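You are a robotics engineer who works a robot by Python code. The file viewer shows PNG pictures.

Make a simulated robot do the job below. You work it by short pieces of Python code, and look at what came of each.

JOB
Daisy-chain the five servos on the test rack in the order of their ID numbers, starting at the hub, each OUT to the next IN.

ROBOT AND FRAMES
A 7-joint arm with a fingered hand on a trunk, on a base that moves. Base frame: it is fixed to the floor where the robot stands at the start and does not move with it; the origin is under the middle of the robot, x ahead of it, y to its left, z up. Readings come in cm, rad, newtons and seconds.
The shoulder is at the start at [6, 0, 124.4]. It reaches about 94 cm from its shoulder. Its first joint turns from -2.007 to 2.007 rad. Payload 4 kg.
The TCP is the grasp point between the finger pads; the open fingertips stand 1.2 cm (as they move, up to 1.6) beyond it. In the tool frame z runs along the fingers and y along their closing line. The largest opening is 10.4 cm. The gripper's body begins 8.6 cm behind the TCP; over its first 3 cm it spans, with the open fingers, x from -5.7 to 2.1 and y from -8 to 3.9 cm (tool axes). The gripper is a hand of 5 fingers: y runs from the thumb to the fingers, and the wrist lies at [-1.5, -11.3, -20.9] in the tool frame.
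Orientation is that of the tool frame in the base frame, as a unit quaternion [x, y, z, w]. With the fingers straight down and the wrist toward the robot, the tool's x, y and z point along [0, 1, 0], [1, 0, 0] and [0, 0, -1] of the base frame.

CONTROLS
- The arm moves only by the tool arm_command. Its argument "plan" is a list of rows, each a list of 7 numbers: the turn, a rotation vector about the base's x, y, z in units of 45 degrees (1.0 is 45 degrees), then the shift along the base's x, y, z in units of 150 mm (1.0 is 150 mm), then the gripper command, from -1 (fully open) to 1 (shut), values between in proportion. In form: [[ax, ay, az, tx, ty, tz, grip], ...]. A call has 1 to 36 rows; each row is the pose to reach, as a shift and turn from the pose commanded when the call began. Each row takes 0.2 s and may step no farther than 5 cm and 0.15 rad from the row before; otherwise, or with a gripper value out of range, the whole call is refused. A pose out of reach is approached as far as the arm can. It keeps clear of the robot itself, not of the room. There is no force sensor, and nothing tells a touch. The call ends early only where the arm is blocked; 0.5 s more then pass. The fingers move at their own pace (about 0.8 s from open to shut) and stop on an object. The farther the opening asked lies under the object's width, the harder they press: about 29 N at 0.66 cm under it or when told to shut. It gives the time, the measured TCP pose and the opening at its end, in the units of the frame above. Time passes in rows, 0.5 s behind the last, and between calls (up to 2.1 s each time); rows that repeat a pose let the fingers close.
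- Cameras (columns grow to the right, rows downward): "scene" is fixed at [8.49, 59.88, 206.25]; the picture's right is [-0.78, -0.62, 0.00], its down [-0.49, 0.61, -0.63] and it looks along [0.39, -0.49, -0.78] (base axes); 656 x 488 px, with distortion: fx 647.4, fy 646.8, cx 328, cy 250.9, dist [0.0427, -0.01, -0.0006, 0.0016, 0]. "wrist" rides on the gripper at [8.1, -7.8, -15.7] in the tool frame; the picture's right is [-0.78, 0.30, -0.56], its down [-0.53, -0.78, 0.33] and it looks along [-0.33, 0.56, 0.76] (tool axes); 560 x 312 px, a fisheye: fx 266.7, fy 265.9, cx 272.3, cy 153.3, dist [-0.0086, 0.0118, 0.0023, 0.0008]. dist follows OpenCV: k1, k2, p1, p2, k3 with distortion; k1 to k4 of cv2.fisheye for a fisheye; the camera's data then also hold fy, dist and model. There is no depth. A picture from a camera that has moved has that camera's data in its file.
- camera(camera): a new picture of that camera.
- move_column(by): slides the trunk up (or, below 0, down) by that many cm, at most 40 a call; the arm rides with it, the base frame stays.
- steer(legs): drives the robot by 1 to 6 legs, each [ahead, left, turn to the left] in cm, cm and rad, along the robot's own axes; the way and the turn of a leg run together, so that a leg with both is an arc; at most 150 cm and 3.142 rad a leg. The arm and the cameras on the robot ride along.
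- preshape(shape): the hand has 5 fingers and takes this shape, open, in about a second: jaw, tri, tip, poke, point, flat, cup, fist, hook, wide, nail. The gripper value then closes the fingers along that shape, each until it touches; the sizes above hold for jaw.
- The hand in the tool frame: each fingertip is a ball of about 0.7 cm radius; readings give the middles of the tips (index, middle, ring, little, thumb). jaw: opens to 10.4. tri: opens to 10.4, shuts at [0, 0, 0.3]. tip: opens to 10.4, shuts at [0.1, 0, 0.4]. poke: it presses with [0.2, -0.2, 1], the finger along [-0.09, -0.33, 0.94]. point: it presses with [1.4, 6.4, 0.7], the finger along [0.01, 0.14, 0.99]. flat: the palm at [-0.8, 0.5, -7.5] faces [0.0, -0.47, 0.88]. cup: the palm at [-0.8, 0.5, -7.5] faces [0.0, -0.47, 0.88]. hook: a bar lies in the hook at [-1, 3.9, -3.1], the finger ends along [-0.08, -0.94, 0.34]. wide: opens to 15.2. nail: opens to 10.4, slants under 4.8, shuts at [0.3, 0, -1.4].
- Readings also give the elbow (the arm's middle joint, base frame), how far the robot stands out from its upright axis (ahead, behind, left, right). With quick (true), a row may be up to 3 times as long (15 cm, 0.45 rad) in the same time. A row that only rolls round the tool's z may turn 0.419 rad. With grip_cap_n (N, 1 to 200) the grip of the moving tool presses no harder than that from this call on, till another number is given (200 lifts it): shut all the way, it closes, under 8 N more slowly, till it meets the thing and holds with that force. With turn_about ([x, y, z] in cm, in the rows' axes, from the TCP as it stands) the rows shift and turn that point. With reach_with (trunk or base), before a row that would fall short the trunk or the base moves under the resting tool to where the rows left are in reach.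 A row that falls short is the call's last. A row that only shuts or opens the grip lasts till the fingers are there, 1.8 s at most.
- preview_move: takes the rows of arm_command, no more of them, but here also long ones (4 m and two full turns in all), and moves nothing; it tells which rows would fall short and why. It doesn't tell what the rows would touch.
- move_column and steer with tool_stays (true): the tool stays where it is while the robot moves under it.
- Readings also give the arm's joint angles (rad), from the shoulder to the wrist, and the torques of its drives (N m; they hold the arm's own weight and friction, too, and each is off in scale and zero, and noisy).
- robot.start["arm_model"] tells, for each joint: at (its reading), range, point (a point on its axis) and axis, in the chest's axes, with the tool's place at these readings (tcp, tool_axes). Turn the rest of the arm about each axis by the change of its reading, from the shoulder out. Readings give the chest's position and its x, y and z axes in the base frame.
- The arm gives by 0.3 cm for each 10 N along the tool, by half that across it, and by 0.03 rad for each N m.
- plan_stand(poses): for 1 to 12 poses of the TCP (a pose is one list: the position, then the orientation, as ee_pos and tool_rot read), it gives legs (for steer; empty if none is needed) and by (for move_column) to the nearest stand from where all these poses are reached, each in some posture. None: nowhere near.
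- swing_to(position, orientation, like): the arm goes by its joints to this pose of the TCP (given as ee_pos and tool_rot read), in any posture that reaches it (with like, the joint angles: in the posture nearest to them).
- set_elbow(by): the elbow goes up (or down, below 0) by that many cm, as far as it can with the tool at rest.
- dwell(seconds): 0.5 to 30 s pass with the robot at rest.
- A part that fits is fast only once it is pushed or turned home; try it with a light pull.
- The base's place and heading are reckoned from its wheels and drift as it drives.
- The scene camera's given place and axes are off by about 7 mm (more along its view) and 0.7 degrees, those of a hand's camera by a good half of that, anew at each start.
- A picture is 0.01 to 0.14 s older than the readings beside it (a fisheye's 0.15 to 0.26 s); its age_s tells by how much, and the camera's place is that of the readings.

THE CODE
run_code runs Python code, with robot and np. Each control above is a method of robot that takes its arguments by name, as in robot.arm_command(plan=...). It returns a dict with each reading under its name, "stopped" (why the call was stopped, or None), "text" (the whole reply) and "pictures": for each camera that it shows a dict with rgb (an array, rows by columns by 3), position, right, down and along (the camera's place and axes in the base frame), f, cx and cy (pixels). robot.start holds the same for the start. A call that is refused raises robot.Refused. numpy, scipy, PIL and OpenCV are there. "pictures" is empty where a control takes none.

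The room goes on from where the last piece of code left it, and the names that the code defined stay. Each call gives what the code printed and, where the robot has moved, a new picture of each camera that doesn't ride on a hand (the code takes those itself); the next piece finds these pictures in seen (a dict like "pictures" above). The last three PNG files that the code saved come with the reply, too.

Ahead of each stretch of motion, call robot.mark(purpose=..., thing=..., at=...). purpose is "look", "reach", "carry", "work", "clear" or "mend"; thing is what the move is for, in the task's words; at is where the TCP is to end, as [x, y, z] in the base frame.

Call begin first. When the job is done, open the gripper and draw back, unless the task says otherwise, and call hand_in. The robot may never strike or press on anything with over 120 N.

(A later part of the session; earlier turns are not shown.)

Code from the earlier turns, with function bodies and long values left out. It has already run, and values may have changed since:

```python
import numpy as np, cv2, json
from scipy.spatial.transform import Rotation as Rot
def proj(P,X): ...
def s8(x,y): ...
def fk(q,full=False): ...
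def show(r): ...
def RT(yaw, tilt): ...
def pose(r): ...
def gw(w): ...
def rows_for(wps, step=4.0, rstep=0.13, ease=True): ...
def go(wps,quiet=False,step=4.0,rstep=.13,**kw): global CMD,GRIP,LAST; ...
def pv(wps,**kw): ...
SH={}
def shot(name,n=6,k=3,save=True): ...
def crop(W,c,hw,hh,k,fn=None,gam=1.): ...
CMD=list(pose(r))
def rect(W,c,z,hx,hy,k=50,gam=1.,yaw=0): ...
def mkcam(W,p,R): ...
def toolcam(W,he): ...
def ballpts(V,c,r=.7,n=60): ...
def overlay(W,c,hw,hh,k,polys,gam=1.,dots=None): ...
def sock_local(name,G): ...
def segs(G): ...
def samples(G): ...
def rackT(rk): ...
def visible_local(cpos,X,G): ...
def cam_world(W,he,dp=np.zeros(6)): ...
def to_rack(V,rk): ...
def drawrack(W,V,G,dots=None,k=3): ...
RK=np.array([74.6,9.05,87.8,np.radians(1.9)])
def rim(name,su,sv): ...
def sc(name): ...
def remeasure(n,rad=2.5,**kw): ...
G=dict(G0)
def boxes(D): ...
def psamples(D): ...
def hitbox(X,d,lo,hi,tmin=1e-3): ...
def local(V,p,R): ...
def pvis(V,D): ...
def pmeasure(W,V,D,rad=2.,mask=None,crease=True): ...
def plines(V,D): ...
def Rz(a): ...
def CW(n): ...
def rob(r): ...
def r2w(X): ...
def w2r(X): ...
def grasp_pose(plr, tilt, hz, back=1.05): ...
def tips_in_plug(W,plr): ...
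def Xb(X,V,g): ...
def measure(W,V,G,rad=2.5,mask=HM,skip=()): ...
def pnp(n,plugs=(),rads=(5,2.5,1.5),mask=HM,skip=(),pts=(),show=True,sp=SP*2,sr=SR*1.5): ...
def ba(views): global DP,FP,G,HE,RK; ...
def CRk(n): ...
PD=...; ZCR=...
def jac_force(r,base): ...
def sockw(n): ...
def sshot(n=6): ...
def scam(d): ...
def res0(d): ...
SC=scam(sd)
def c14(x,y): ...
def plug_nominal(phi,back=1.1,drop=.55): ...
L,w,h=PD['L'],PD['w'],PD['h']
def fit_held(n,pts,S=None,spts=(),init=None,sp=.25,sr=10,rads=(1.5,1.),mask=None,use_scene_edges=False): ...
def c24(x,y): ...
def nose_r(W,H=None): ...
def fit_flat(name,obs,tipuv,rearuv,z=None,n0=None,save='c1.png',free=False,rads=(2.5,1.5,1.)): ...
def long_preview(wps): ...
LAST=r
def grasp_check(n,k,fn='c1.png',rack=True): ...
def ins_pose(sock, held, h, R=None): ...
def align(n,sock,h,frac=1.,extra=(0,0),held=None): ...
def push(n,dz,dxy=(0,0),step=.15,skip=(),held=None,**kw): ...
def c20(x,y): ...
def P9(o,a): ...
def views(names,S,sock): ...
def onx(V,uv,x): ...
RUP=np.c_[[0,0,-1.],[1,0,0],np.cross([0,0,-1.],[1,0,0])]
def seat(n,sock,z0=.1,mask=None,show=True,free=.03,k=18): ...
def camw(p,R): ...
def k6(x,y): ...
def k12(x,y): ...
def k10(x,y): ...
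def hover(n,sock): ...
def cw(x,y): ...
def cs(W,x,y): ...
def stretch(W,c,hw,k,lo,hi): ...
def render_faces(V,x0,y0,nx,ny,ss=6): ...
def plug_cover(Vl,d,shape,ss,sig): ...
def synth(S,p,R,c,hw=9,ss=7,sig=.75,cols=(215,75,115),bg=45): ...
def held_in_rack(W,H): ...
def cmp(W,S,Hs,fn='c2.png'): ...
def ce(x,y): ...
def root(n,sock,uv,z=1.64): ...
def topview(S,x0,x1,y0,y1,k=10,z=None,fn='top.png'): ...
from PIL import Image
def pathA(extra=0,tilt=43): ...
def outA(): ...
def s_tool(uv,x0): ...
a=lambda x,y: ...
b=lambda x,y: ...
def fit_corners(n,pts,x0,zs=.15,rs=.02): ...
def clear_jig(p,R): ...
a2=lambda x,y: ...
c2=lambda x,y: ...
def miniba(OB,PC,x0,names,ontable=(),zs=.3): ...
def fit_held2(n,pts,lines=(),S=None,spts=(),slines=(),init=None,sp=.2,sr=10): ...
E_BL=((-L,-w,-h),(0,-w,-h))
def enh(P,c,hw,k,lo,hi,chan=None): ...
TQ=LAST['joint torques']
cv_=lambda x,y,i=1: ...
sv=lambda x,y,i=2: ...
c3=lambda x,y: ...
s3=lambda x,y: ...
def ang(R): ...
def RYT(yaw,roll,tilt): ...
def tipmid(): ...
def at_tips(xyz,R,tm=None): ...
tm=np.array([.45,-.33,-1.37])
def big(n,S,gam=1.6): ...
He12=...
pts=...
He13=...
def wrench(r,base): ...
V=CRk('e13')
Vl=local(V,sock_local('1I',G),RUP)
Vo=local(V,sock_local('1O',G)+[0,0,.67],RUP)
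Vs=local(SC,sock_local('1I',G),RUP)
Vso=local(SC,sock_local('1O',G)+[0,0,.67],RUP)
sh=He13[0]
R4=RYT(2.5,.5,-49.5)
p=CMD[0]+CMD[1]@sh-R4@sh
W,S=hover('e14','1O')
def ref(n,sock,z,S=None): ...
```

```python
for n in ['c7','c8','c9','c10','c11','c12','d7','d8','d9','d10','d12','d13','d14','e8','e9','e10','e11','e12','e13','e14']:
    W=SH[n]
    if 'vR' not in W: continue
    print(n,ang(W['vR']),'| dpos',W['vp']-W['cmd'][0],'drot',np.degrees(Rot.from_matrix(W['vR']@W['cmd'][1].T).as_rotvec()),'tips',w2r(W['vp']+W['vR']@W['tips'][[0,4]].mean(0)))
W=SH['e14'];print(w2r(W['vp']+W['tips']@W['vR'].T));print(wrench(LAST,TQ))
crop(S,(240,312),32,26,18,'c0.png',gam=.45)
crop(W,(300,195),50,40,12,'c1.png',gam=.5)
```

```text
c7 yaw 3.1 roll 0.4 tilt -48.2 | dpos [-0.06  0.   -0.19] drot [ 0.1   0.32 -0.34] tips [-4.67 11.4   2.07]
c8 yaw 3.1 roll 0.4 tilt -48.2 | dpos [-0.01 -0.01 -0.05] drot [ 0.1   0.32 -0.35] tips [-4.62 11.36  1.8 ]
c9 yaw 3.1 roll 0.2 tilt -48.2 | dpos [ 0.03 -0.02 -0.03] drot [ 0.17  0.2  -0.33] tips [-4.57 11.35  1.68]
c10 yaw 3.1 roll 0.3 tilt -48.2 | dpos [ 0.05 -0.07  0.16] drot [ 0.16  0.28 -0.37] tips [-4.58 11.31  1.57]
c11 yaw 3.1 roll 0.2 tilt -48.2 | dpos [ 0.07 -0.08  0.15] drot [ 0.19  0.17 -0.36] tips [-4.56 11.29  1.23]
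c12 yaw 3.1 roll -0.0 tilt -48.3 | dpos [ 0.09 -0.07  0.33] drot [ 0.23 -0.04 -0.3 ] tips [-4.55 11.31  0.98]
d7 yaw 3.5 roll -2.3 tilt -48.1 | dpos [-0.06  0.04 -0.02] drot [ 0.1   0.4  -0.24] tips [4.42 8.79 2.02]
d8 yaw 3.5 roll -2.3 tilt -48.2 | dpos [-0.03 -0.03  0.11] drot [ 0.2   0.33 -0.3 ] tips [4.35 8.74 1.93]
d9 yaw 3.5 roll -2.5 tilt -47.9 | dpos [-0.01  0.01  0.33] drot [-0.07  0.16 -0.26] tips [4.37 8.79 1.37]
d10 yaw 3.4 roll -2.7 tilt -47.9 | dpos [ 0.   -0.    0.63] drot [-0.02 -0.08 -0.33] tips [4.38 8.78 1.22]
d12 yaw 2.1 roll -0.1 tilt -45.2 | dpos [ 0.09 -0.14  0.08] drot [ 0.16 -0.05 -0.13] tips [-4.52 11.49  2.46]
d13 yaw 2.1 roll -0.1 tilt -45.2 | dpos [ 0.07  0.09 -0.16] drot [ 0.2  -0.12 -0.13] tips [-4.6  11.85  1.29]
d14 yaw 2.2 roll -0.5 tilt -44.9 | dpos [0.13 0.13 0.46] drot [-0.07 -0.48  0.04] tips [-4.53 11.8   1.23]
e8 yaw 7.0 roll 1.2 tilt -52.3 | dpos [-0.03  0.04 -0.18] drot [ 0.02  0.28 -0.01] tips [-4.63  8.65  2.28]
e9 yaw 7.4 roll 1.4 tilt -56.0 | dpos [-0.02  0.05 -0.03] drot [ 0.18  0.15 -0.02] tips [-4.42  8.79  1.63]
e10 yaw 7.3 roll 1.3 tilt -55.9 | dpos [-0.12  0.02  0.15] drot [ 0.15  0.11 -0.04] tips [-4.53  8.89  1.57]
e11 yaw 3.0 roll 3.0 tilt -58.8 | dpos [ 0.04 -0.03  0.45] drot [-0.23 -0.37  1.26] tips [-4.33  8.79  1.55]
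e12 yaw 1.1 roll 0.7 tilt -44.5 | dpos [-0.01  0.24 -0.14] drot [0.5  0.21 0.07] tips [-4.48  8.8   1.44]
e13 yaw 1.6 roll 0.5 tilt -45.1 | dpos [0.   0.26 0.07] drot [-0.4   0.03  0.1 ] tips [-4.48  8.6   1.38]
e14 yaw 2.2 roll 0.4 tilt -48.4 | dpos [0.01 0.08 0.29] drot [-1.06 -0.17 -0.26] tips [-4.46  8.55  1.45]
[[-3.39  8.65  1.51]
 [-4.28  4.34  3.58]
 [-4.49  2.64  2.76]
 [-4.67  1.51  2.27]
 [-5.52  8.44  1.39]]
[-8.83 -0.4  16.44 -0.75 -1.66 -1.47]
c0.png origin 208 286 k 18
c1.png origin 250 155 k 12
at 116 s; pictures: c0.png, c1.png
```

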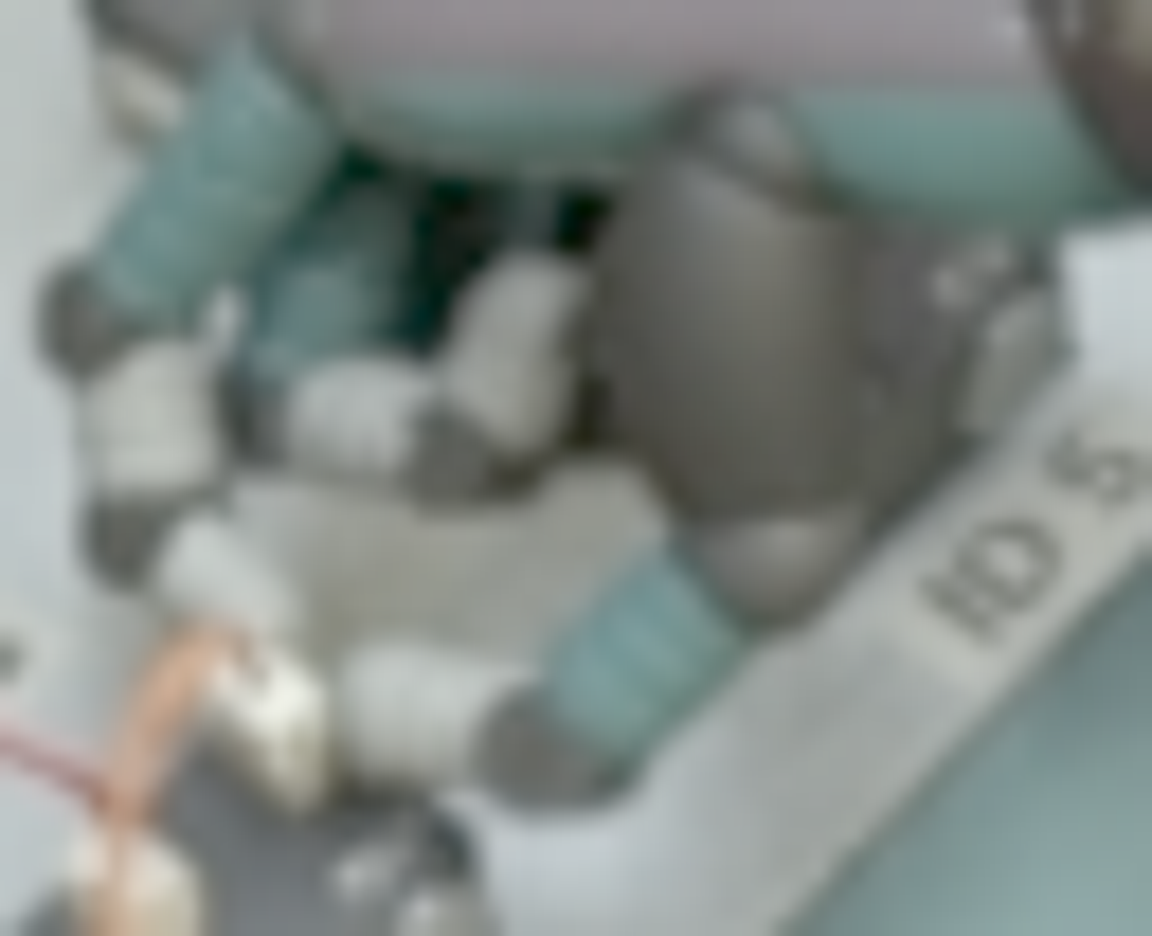

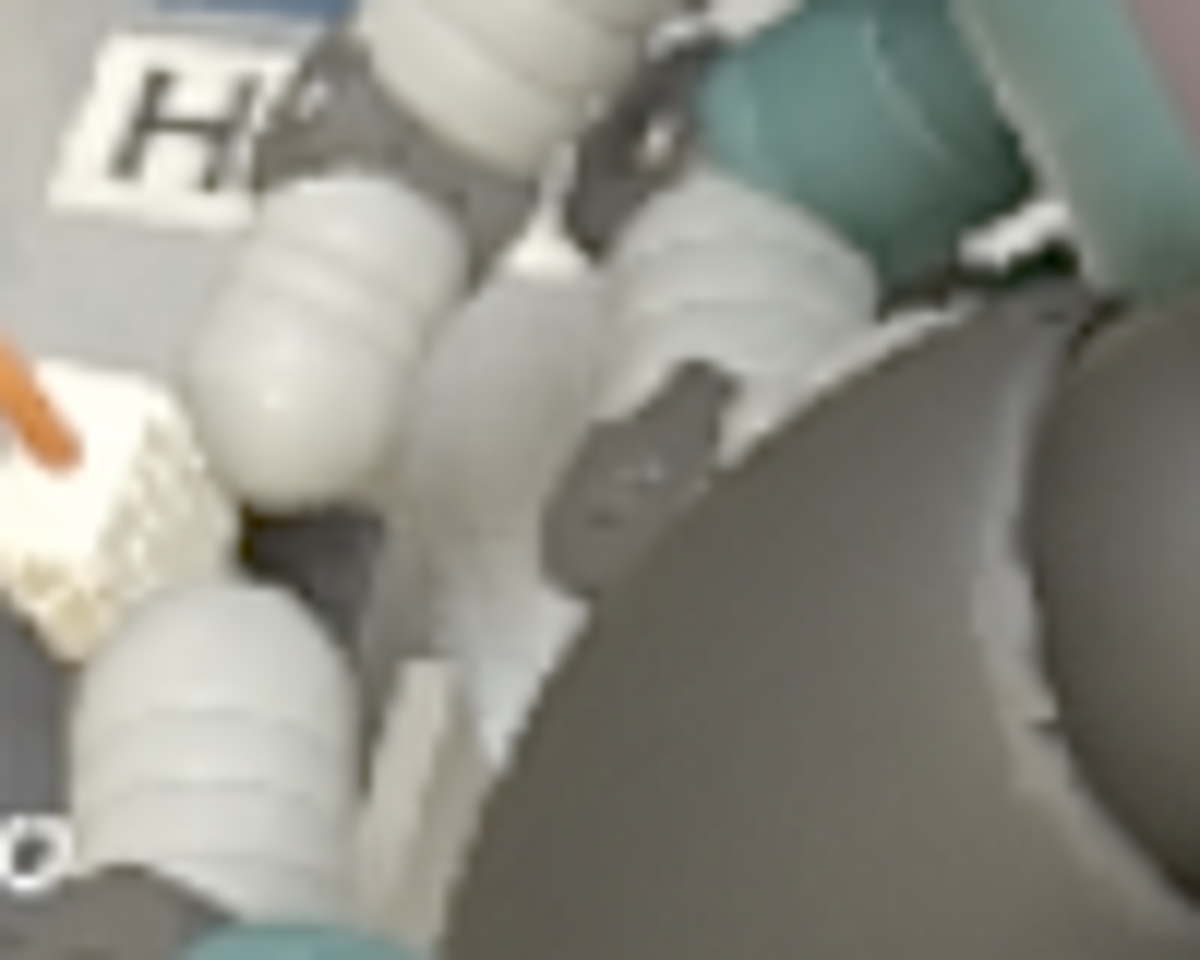

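```python
def rect(n,c,hx=1.2,hy=1.0,k=120,z=0,V=None):
    W=SH[n];V=CRk(n);xs=np.arange(hx,-hx,-1/k);ys=np.arange(hy,-hy,-1/k);X,Y=np.meshgrid(xs,ys,indexing='ij')
    uv=proj(V,np.stack([X+c[0],Y+c[1],np.full(X.shape,c[2]+z)],-1).reshape(-1,3)).reshape(X.shape+(2,)).astype(np.float32)
    return cv2.remap(W['rgb'].astype(np.float32),uv[...,0],uv[...,1],cv2.INTER_CUBIC)
rows=[]
for n,socks in(('e0',['1O','2I','2O']),('d15',['1O','2I','2O']),('e11',['4I','4O','2I']),('e6',['1O','5I','3I'])):
    rows.append(np.hstack([np.clip(rect(n,sock_local(s,G),1.,.8,150)*2.2,0,255) for s in socks]))
im=np.hstack([np.vstack(rows[:2]),np.vstack(rows[2:])]).astype(np.uint8).copy()
for i in range(6):
    for j in range(2): cv2.drawMarker(im,(120+240*i,150+300*j),(0,255,255),cv2.MARKER_CROSS,10,1)
Image.fromarray(im).save('c0.png')
ims=[]
for n,c in(('e0',(255,183)),('e8',(252,172)),('e7',(242,186)),('e11',(249,174)),('e11',(438,105)),('e8',(440,130)),('e6',(321,278)),('e1',(263,170))):
    ims.append(np.array(crop(SH[n],c,15,15,13,gam=2.5)))
Image.fromarray(np.vstack([np.hstack(ims[:4]),np.hstack(ims[4:])])).save('c1.png')
```

```text
at 116 s; pictures: c0.png, c1.png
```

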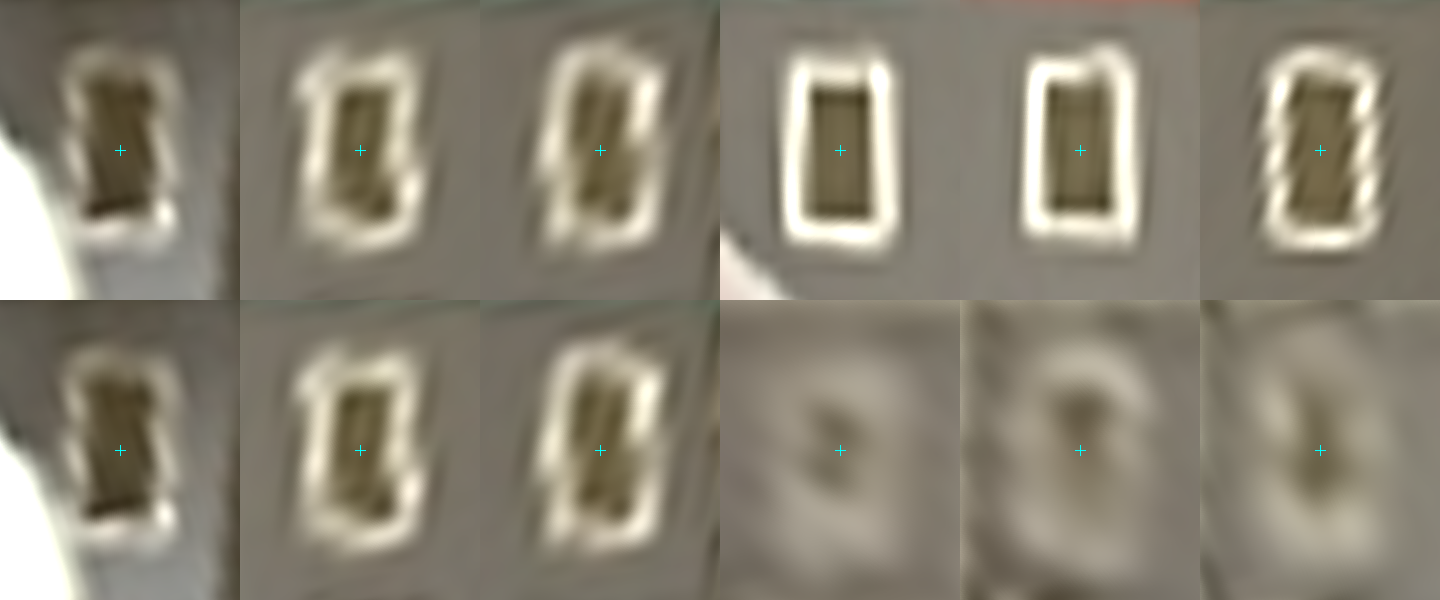

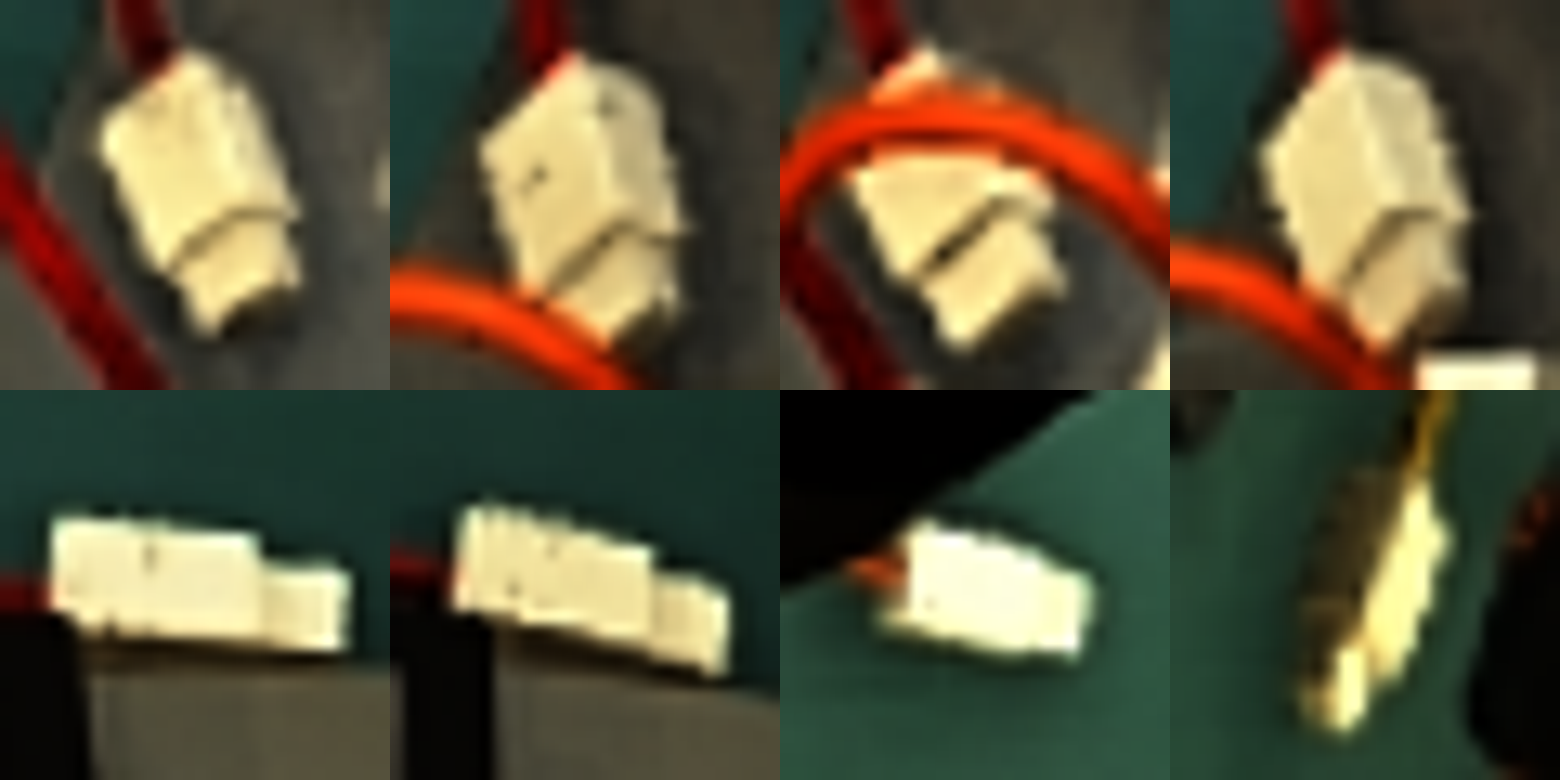

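```python
for n in ['d5','d7','d8','d9','d10','c7','c12','e7','e8','e9','e10','e11','e12','e13','e14']: print(n,SH[n]['tips'][1:4].ravel())
W=SH['e14']
pts=[((-L,w,h),c3(405,210),.5),((-L,w,-h),c3(210,178),.5),((-L,-w,h),c3(297,505),.5),((-L,-w,-h),c3(90,478),.5),((-L,0,0),c3(242,338),.5),((0,w,h),c3(537,445),.6)]
He14=fit_held2('e14',pts,[E_BL+(c3(240,672),.6)],S,[((-L,0,0),s3(1218,388),.6),((-L,-w,h),s3(1338,410),.8),((-L,-w,-h),s3(1258,490),.8),((0,-w,-h),s3(1288,632),.7)],init=He13,sp=.2,sr=15)
for n,s in(('c7','1I'),('c8','1I'),('d5','hubO'),('d7','hubO')):
    W_=SH[n];H=SH['c6']['held'] if n[0]=='c' else SH['d5']['held'];t,Rp=nose_r(W_,H);print(n,t-sock_local(s,G),Rp[:,0],Rp[:,1])
```

```text
d5 [-0.8  -0.32 -5.37 -2.49 -0.64 -6.03 -3.72 -0.72 -6.71]
d7 [-0.88 -0.26 -5.6  -2.51 -0.52 -6.21 -3.7  -0.64 -6.74]
d8 [-0.75 -0.28 -5.78 -2.53 -0.47 -6.5  -3.71 -0.54 -7.  ]
d9 [-0.75 -0.28 -5.78 -2.53 -0.47 -6.5  -3.71 -0.54 -7.  ]
d10 [-0.75 -0.28 -5.78 -2.53 -0.47 -6.5  -3.71 -0.54 -7.  ]
c7 [-0.85 -0.33 -5.45 -2.54 -0.54 -6.26 -3.62 -0.66 -6.84]
c12 [-0.76 -0.31 -5.93 -2.48 -0.46 -6.5  -3.68 -0.62 -7.16]
e7 [-0.89 -0.27 -5.56 -2.46 -0.58 -6.21 -3.55 -0.77 -6.83]
e8 [-0.89 -0.27 -5.56 -2.46 -0.58 -6.21 -3.55 -0.77 -6.83]
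e9 [-0.89 -0.27 -5.56 -2.47 -0.59 -6.39 -3.55 -0.77 -6.83]
e10 [-0.8  -0.2  -5.88 -2.64 -0.34 -6.45 -3.76 -0.51 -7.17]
e11 [-0.8  -0.2  -5.88 -2.42 -0.43 -6.5  -3.7  -0.49 -7.02]
e12 [-0.8  -0.2  -5.88 -2.54 -0.41 -6.6  -3.7  -0.59 -7.07]
e13 [-0.8  -0.2  -5.88 -2.54 -0.41 -6.6  -3.66 -0.59 -7.12]
e14 [-0.8  -0.2  -5.88 -2.54 -0.41 -6.6  -3.66 -0.59 -7.12]
res [-1.  -1.   1.2  0.2 -1.6  0.4  1.4  0.4  0.8  0.2 -0.7 -0.1 -0.5 -0.2  0.2 -0.6 -0.2 -0.3 -0.4  0.4 -1.2]
rot(roll,pitch,yaw) [-1.32 -1.26 -0.9 ] sd [0.05 0.05 0.08] [1.54 1.58 1.34]
in rack: shoulder [-4.52  9.18  0.74] nose tip [-4.53  9.13  0.01] axis [-0.01 -0.07 -1.  ] width dir [ 1.    0.01 -0.01]
tips in plug [-0.75  1.12  0.59 -0.59 -1.01  0.78]
c7 [-0.03  0.    0.17] [ 0.   -0.02 -1.  ] [ 1.   -0.01  0.  ]
c8 [ 0.02 -0.04 -0.09] [ 0.   -0.02 -1.  ] [ 1.   -0.01  0.  ]
d5 [-0.38  0.12  0.95] [-0.11  0.01 -0.99] [ 0.99 -0.   -0.11]
d7 [-0.11  0.14 -0.39] [-0.07  0.03 -1.  ] [ 1.    0.02 -0.07]
at 116 s; pictures: c1.png
```

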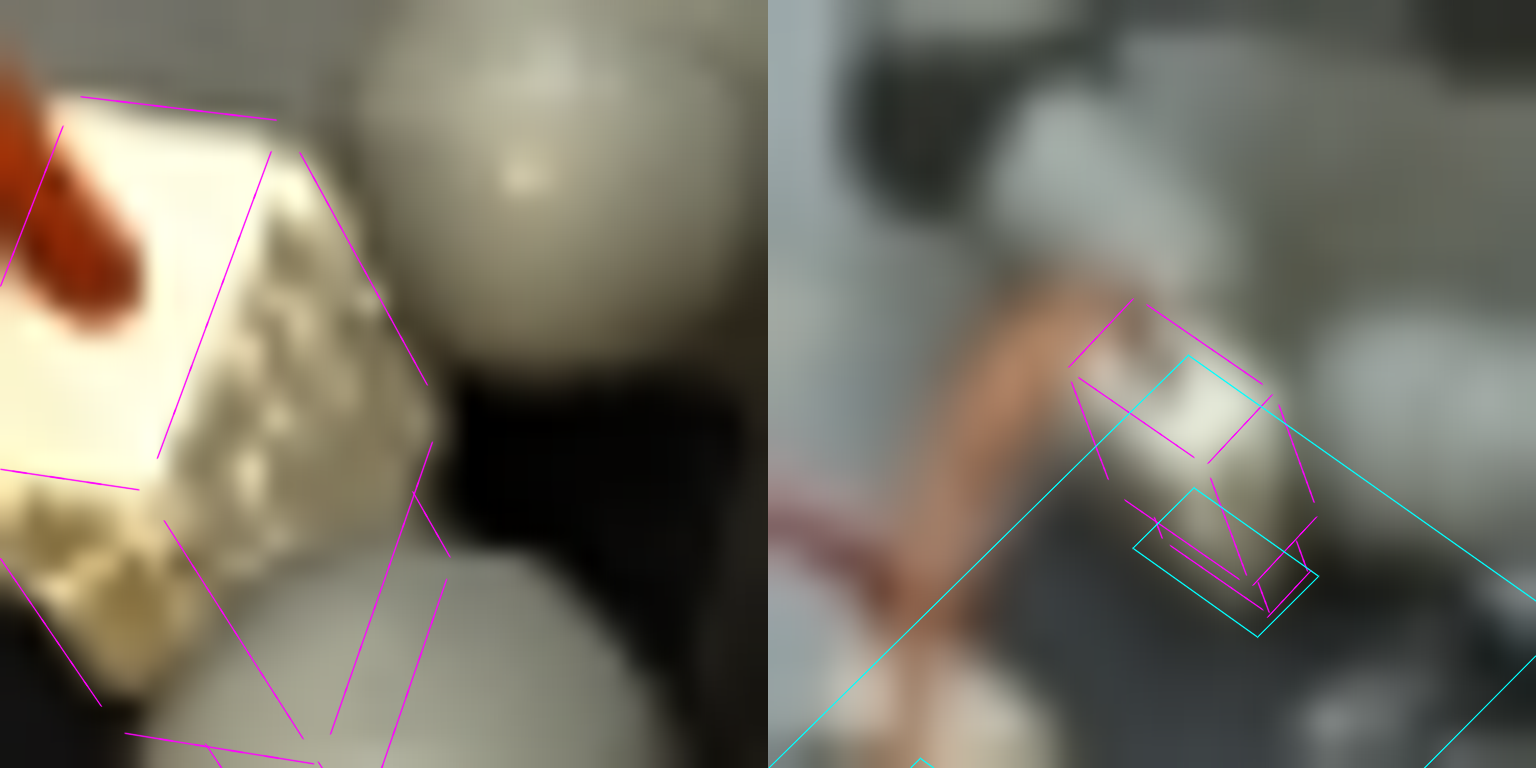

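```python
sh=He14[0]+He14[1][:,0]*.3;R5=RYT(2.5,.5,-42.5);p=CMD[0]+CMD[1]@sh-R5@sh
r=go([(p+[0.0,-.06,.02],R5,1.)],rstep=.03,grip_cap_n=13);print('F',jac_force(LAST,TQ))
W,S=hover('e15','1O');big('e15',S)
print(ang(W['vR']),w2r(W['vp']+W['vR']@tm));ref('e15','1O',.4)
```

```text
t 117.9 n 5 pos [69.99 18.02 88.74] err [-0.    0.06  0.04] roterr [-0.    0.13 -0.08] w 0.36 q [ 0.29  1.    0.41  1.97 -0.8  -0.55  0.89] tips [0.38, 0.67, -1.28] [0.28, -1.43, -1.35] chest [17.16, 0.12, 116.58]
F [-1.09 -0.97  6.95]
e15 edges 108 med 0.15 dp [ 0.    0.03 -0.12] [ 0.32 -0.03 -0.09] TCP [69.99 18.05 88.62] minus cmd [-0.    0.09 -0.07] [ 0.31  0.1  -0.17]
wrist origin 251,181 k24; scene origin [210 312] k32 at x offset 768
yaw 2.3 roll 0.6 tilt -42.8 [-4.43  8.59  1.24]
at 118 s; pictures: scene, w_e15.png, c0.png, c1.png
```

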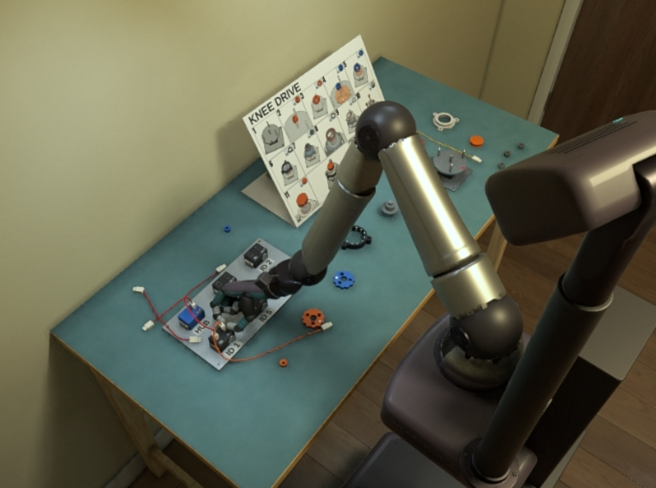

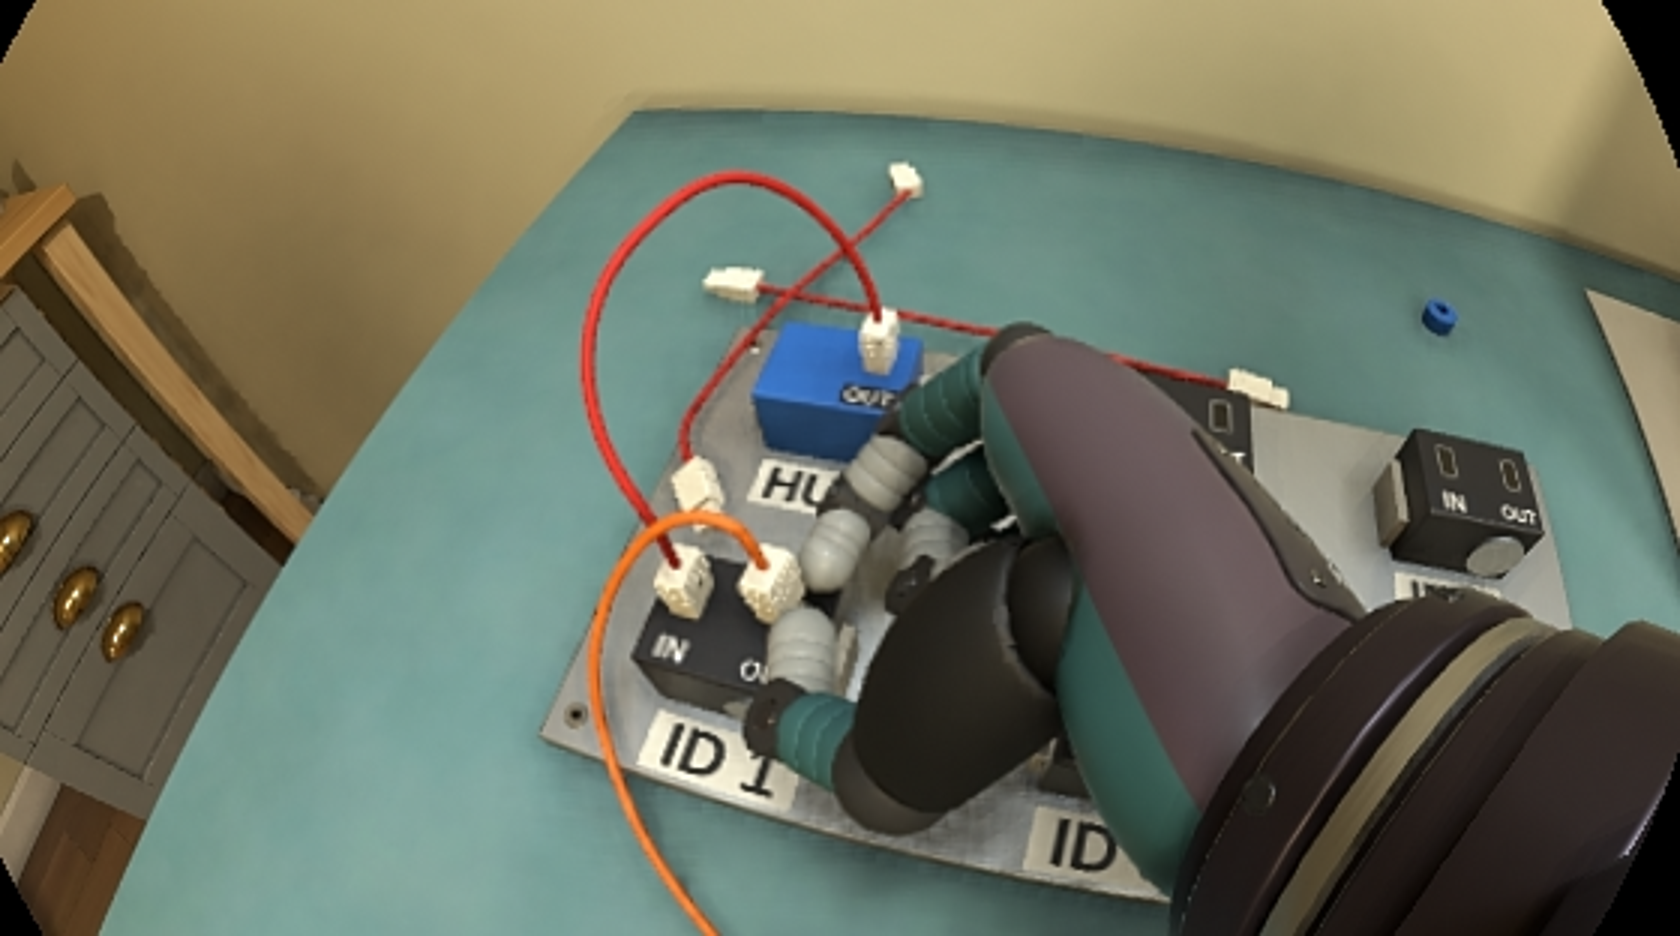

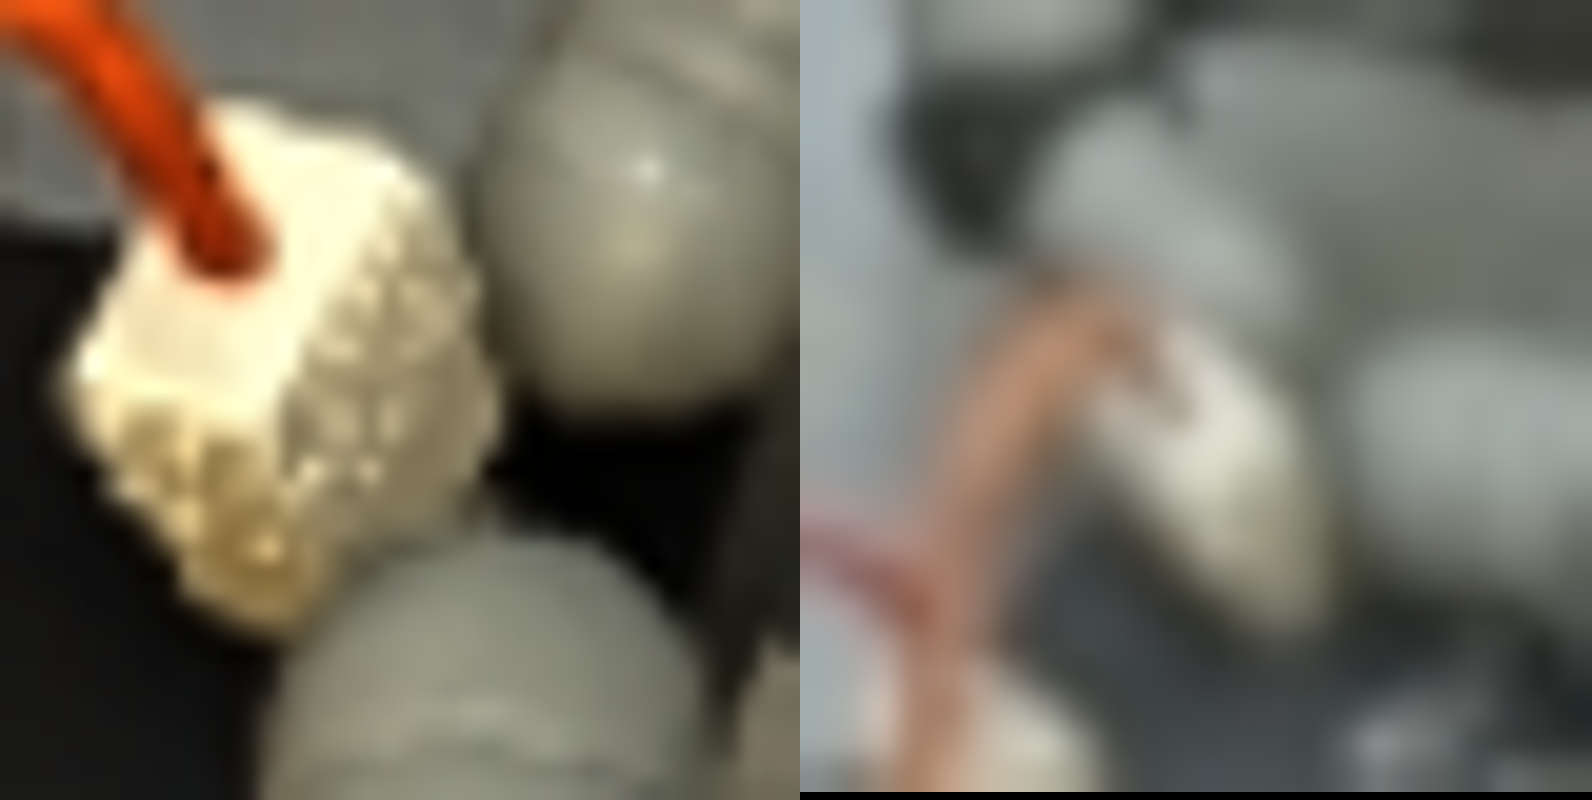

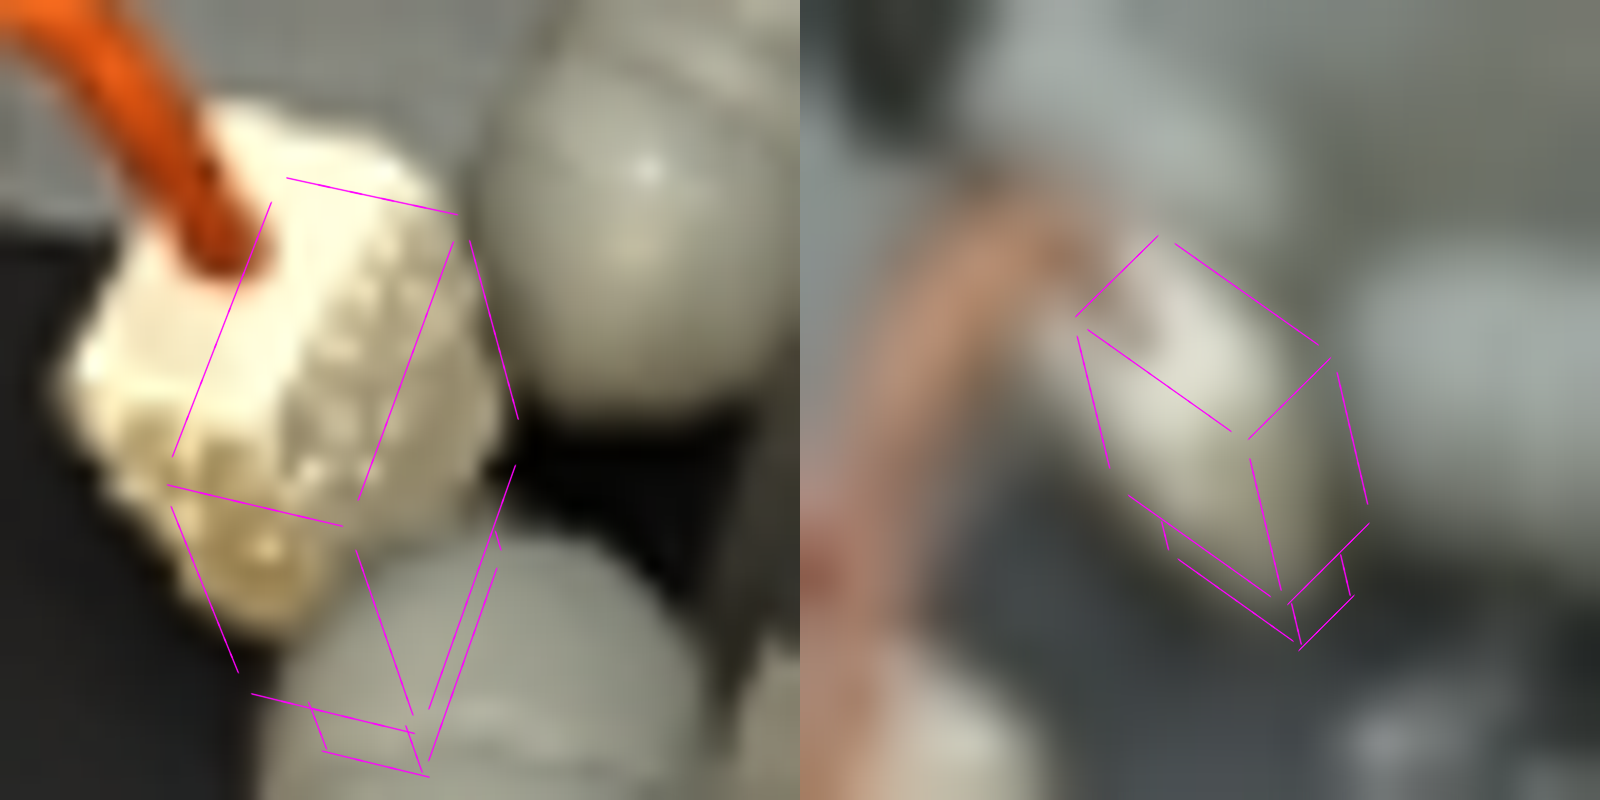

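```python
W=SH['e15']
pts=[((-L,w,h),c3(405,150),.7),((-L,w,-h),c3(215,100),.5),((-L,-w,h),c3(270,440),.5),((-L,-w,-h),c3(62,385),.5),((-L,0,0),c3(228,255),.5),((0,w,h),c3(505,405),.6)]
He15=fit_held2('e15',pts,[E_BL+(c3(200,600),.6)],S,[((-L,0,0),s3(1185,405),.6),((-L,-w,h),s3(1295,430),.8),((-L,-w,-h),s3(1215,500),.8),((0,-w,-h),s3(1290,640),.7)],init=He14,sp=.3,sr=15)
W2=shot('e15b',n=20,save=False);S2=sshot(20)
Image.fromarray(np.hstack([enh(W2,(264,200),14,28,0,200),enh(S2,W['so']+[13,15],7,56,0,140)])).save('c0.png')
```

```text
res [-0.8 -1.   0.6  0.2 -1.6 -0.8  1.5  0.8  0.9  0.9 -0.1 -0.4 -1.  -0.2  0.2 -0.4 -0.3 -0.1 -0.1 -0.6 -0.9]
rot(roll,pitch,yaw) [ 3.35  2.42 -2.72] sd [0.05 0.06 0.09] [1.61 1.56 1.33]
in rack: shoulder [-4.47  9.27  0.66] nose tip [-4.52  9.18 -0.06] axis [-0.06 -0.12 -0.99] width dir [ 1.   -0.06 -0.05]
tips in plug [-0.43  1.06  0.67 -0.29 -1.03  0.89]
at 118 s; pictures: c1.png, c0.png
```

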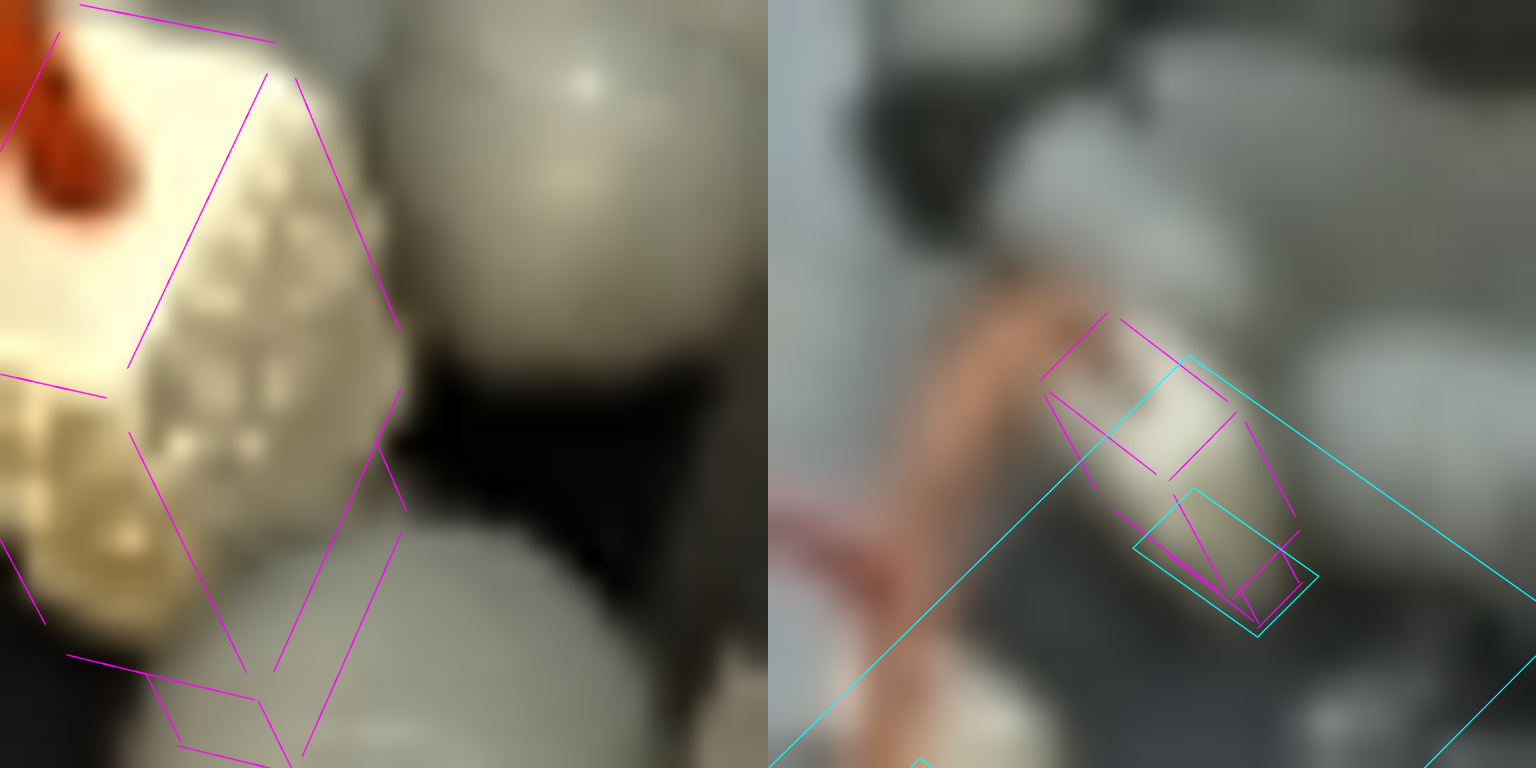

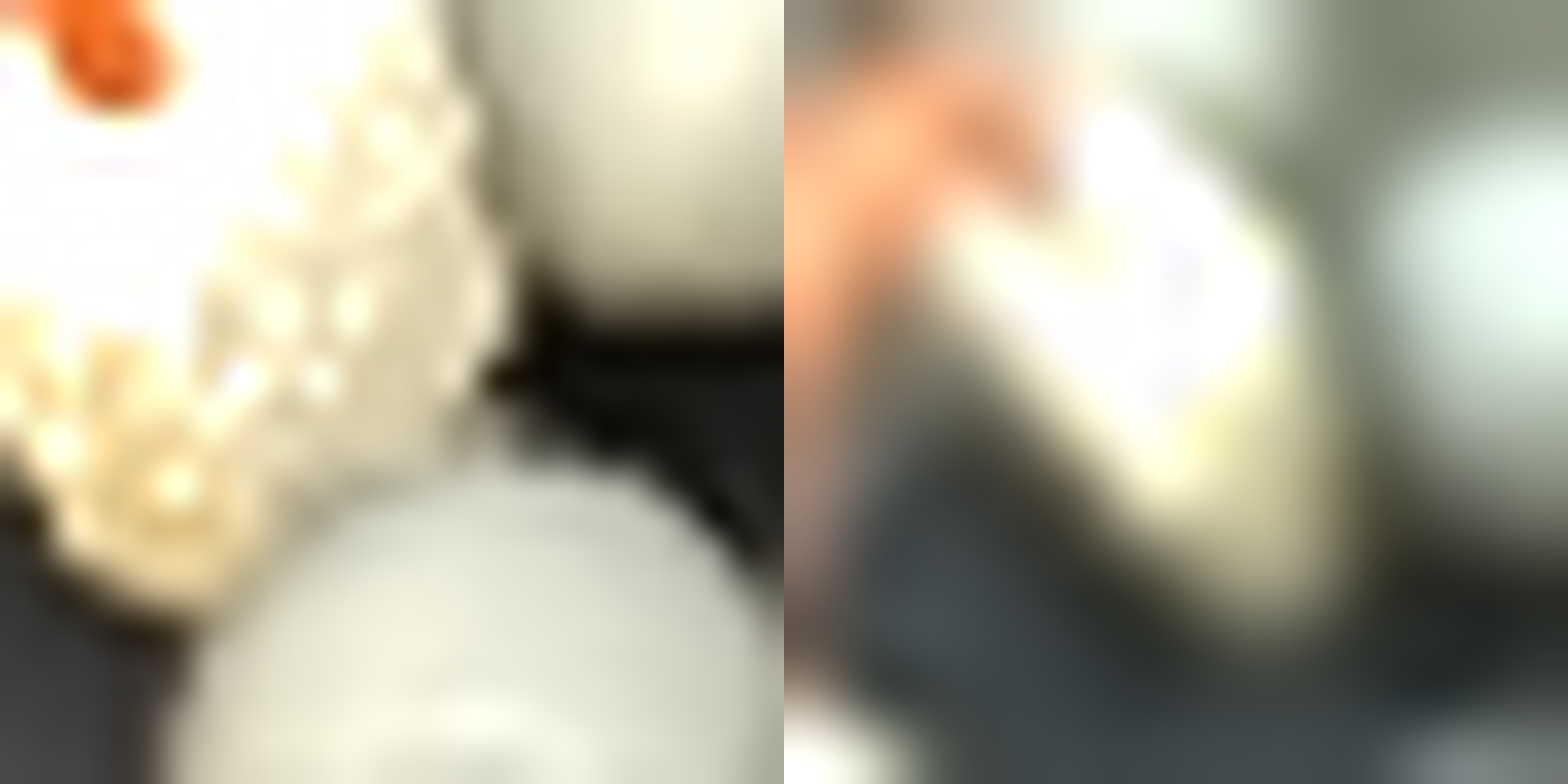

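```python
from scipy.optimize import minimize
ZTAB=RK[2]+ZCR-h
# obstacles
def _boxes():
    B=[(np.array([(G['pb']+G['pf'])/2,0,G['pz']-2]),np.array([(G['pb']-G['pf'])/2,15.87,2]))]
    for sx in(-4.5,4.5):
        for sy in(-10.5,0,10.5): B.append((np.array([sx+(G['ub']+G['uf'])/2,sy,-2]),np.array([(G['ub']-G['uf'])/2,G['hv'],2])))
    return B
BOX=_boxes();CYL=[(58.3,2.4,2.5,.7),(59.7,-10,2.5,.7),(56,14.7,.9,1.1),(65,-21.5,4,1.8),(64.5,-34.5,2.1,3),(91.3,-3.9,.9,1.),(60.3,-54.5,4.4,4.5),(73,-59.5,2,.6),(72,-72,3.6,1.8),(61,-69.6,2.1,1.)]
HCAP=[((.3,1.0,-1.35),(.5,3.1,-1.9),.7),((.5,3.1,-1.9),(.8,4.5,-4.0),.85),((.8,4.5,-4),(1.1,2.95,-8.2),1.05),((.25,-1.4,-1.45),(.1,-3.6,-2.0),.75),((.1,-3.6,-2),(0,-5.3,-5.3),1.),((0,-5.3,-5.3),(0,-3.5,-10),1.7),
 ((-.8,-.2,-5.8),(-.9,-.2,-3.9),.75),((-.9,-.2,-3.9),(-1,2.6,-3.),.85),((-1,2.6,-3),(-.9,2.9,-8),1.),((-2.5,-.4,-6.5),(-2.6,-.4,-4.6),.75),((-2.6,-.4,-4.6),(-2.7,2.3,-3.7),.85),((-2.7,2.3,-3.7),(-2.7,2.8,-8),1.),((-3.7,-.6,-7.1),(-3.75,-.55,-5.4),.7),((-3.75,-.55,-5.4),(-4,1.7,-4.6),.8),((-4,1.7,-4.6),(-4.4,2.3,-8.4),.9),
 ((.7,2.3,-8.6),(.7,-5,-13),1.5),((-1.8,2.3,-8.6),(-1.8,-5,-13),1.6),((-4.2,2.1,-8.8),(-4.2,-5,-13),1.5),((-1.5,-6,-14),(-1.5,-11.3,-20.9),4.),((8.1,-7.8,-15.7),(7.5,-8.6,-17),1.7)]
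def sdf(X,hand=None):
    d=X[:,2]-ZTAB;n=np.tile([0,0,1.],(len(X),1));Rr,_=rackT(RK);Xr=w2r(X)
    def upd(d2,n2):
        m=d2<d;d[m]=d2[m];n[m]=n2[m]
    for c,e in BOX:
        q=np.abs(Xr-c)-e;qp=np.maximum(q,0);o=np.linalg.norm(qp,axis=1);ins=o<1e-9;g=qp/np.maximum(o,1e-9)[:,None]
        g[ins]=np.eye(3)[q[ins].argmax(1)];upd(np.where(ins,q.max(1),o),(g*np.sign(Xr-c))@Rr.T)
    for x,y,r_,hh in CYL:
        v=X[:,:2]-[x,y];rr=np.linalg.norm(v,axis=1)+1e-9;q=np.c_[rr-r_,X[:,2]-ZTAB-hh];qp=np.maximum(q,0);o=np.linalg.norm(qp,axis=1);ins=o<1e-9;g=qp/np.maximum(o,1e-9)[:,None];g[ins]=np.eye(2)[q[ins].argmax(1)]
        upd(np.where(ins,q.max(1),o),np.c_[v/rr[:,None]*g[:,:1],g[:,1]])
    return d,n
HA=np.array([c[0] for c in HCAP],float);HB=np.array([c[1] for c in HCAP],float);HR=np.array([c[2] for c in HCAP])
def hsdf(X,hand):
    Y=(X-hand[0])@hand[1];AB=HB-HA;t=np.clip((((Y[:,None]-HA)*AB).sum(2))/(AB**2).sum(1),0,1);v=Y[:,None]-HA-t[...,None]*AB;dd=np.linalg.norm(v,axis=2);i=(dd-HR).argmin(1);k=np.arange(len(X))
    return dd[k,i]-HR[i],(v[k,i]/dd[k,i][:,None])@hand[1].T
class Rod:
    def __init__(s,X,length,lam=8.,mp=12.,mu=.7,loose0=False,loose1=False):
        # X: polyline from held cord root to tail cord root, then tail nose tip
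        X=np.array(X,float);N=int(round(length/1.1));s.l=np.r_[np.full(N,length/N),1.15,1.15];u=np.r_[0,np.cumsum(np.linalg.norm(np.diff(X[:-1],axis=0),axis=1))]
        P=np.stack([np.interp(np.linspace(0,u[-1],N+1),u,X[:-1,k]) for k in range(3)],1);T=np.diff(P,axis=0);T=np.vstack([T,X[-1]-X[-2],X[-1]-X[-2]]);s.T=T/np.linalg.norm(T,axis=1)[:,None]
        s.N=N;s.lam=lam;s.mu=mu;s.m=np.r_[s.l[:N],mp*.7,mp*.3];s.r=np.r_[np.full(N-1,.15),.33,.33,.3];s.loose=[loose0,loose1];s.X=X[0]+np.cumsum(s.T*s.l[:,None],0);s.Nf=np.zeros(N+2);s.root=X[0]
    def step(s,root,t0,hand=None,end=None,it=250):
        N=s.N;EI=s.lam**3;kb=np.r_[0 if s.loose[0] else EI/s.l[0],np.full(N-1,EI/s.l[0]),0 if s.loose[1] else EI/s.l[0],EI*20];Xp=s.X.copy();kc=400.
        def f(v,out=False):
            V=v.reshape(-1,3);nv=np.linalg.norm(V,axis=1)[:,None];T=V/nv;X=root+np.cumsum(T*s.l[:,None],0)
            D=T-np.vstack([t0,T[:-1]]);E=.5*(kb*(D**2).sum(1)).sum()+(s.m*X[:,2]).sum();gT=kb[:,None]*D;gT[:-1]-=kb[1:,None]*D[1:]
            gX=np.zeros_like(X);gX[:,2]=s.m;d,n=sdf(X);pen=np.maximum(s.r-d,0)
            if end is not None: pen[N-1:]=0
            E+=.5*kc*(pen**2).sum();gX-=kc*pen[:,None]*n
            if hand is not None:
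                d2,n2=hsdf(X,hand);p2=np.maximum(.2-d2,0)
                if end is not None and end[2]: p2[N-1:]=0
                E+=.5*kc*3*(p2**2).sum();gX-=3*kc*p2[:,None]*n2
            dx=X-Xp;q=np.sqrt((dx**2).sum(1)+.03**2);fr=s.mu*s.Nf+.02;E+=(fr*q).sum();gX+=(fr/q)[:,None]*dx
            if end is not None:
                for i,Y in((N-1,end[0]),(N+1,end[0]+2.3*end[1])): E+=.5*1500*((X[i]-Y)**2).sum();gX[i]+=1500*(X[i]-Y)
            gT+=s.l[:,None]*np.cumsum(gX[::-1],0)[::-1];gT=(gT-T*(gT*T).sum(1)[:,None])/nv
            if out: return T,X,kc*pen
            return E,gT.ravel()
        r=minimize(f,s.T.ravel(),jac=True,method='L-BFGS-B',options=dict(maxiter=it,maxcor=30,ftol=1e-12));s.T,s.X,s.Nf=f(r.x,True);s.root=np.array(root);return s
    def pts(s): return np.vstack([s.root,s.X])
def held_root(p,R,H): return p+R@(H[0]-L*H[1][:,0]),-R@H[1][:,0]
def interp(p0,R0,wps,step=1.5,rstep=.1):
    out=[]
    for wp in wps:
        p,R=np.array(wp[0],float),wp[1];rv=Rot.from_matrix(R@R0.T).as_rotvec();n=max(1,int(np.ceil(max(np.linalg.norm(p-p0)/step,np.linalg.norm(rv)/rstep))))
        out+=[(p0+(p-p0)*i/n,Rot.from_rotvec(rv*i/n).as_matrix()@R0) for i in range(1,n+1)];p0,R0=p,R
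    return out
def drawrod(P,rods,V=None,box=(160,230,200,160),k=6,fn='c0.png'):
    V=SC if V is None else V;cols=[(255,0,255),(0,255,255),(255,255,0),(0,255,0),(255,255,255)]
    im=overlay(P,(box[0]+box[2]/2,box[1]+box[3]/2),box[2]//2,box[3]//2,k,[(proj(V,w2r(X)),cols[i%5]) for i,X in enumerate(rods)],gam=.8)
    if fn: Image.fromarray(im).save(fn)
    return im
import time,copy
t0=time.time();res=[]
W=SH['e15'];rt,td=held_root(W['vp'],W['vR'],He15)
for lam in(5,7,10):
    rod=Rod([rt,rt+[0,1,2],[67,22,92],[62,19,88],[57.5,10,85.3],[55.3,3.1,85.4],[54.6,.8,85.4]],33.2,lam=lam,mp=30,mu=3)
    for i in range(3): rod.step(rt,td)
    res.append(rod.pts());print(lam,rod.X[-3],rod.X[-1],rod.X[:,2].max())
print(time.time()-t0)
drawrod(W['S'],res,box=(200,290,140,90),k=10);drawrod(W,res,V=CRk('e15'),box=(170,150,120,160),k=6,fn='c1.png');
```

```text
5 [51.22  2.82 85.38] [50.3   0.71 85.35] 92.25625977273475
7 [51.46  2.76 85.37] [50.52  0.66 85.35] 93.4356839830467
10 [62.22 47.09 85.4 ] [61.58 49.3  85.34] 94.31915685860436
2.4181694984436035
at 118 s; pictures: c0.png, c1.png
```

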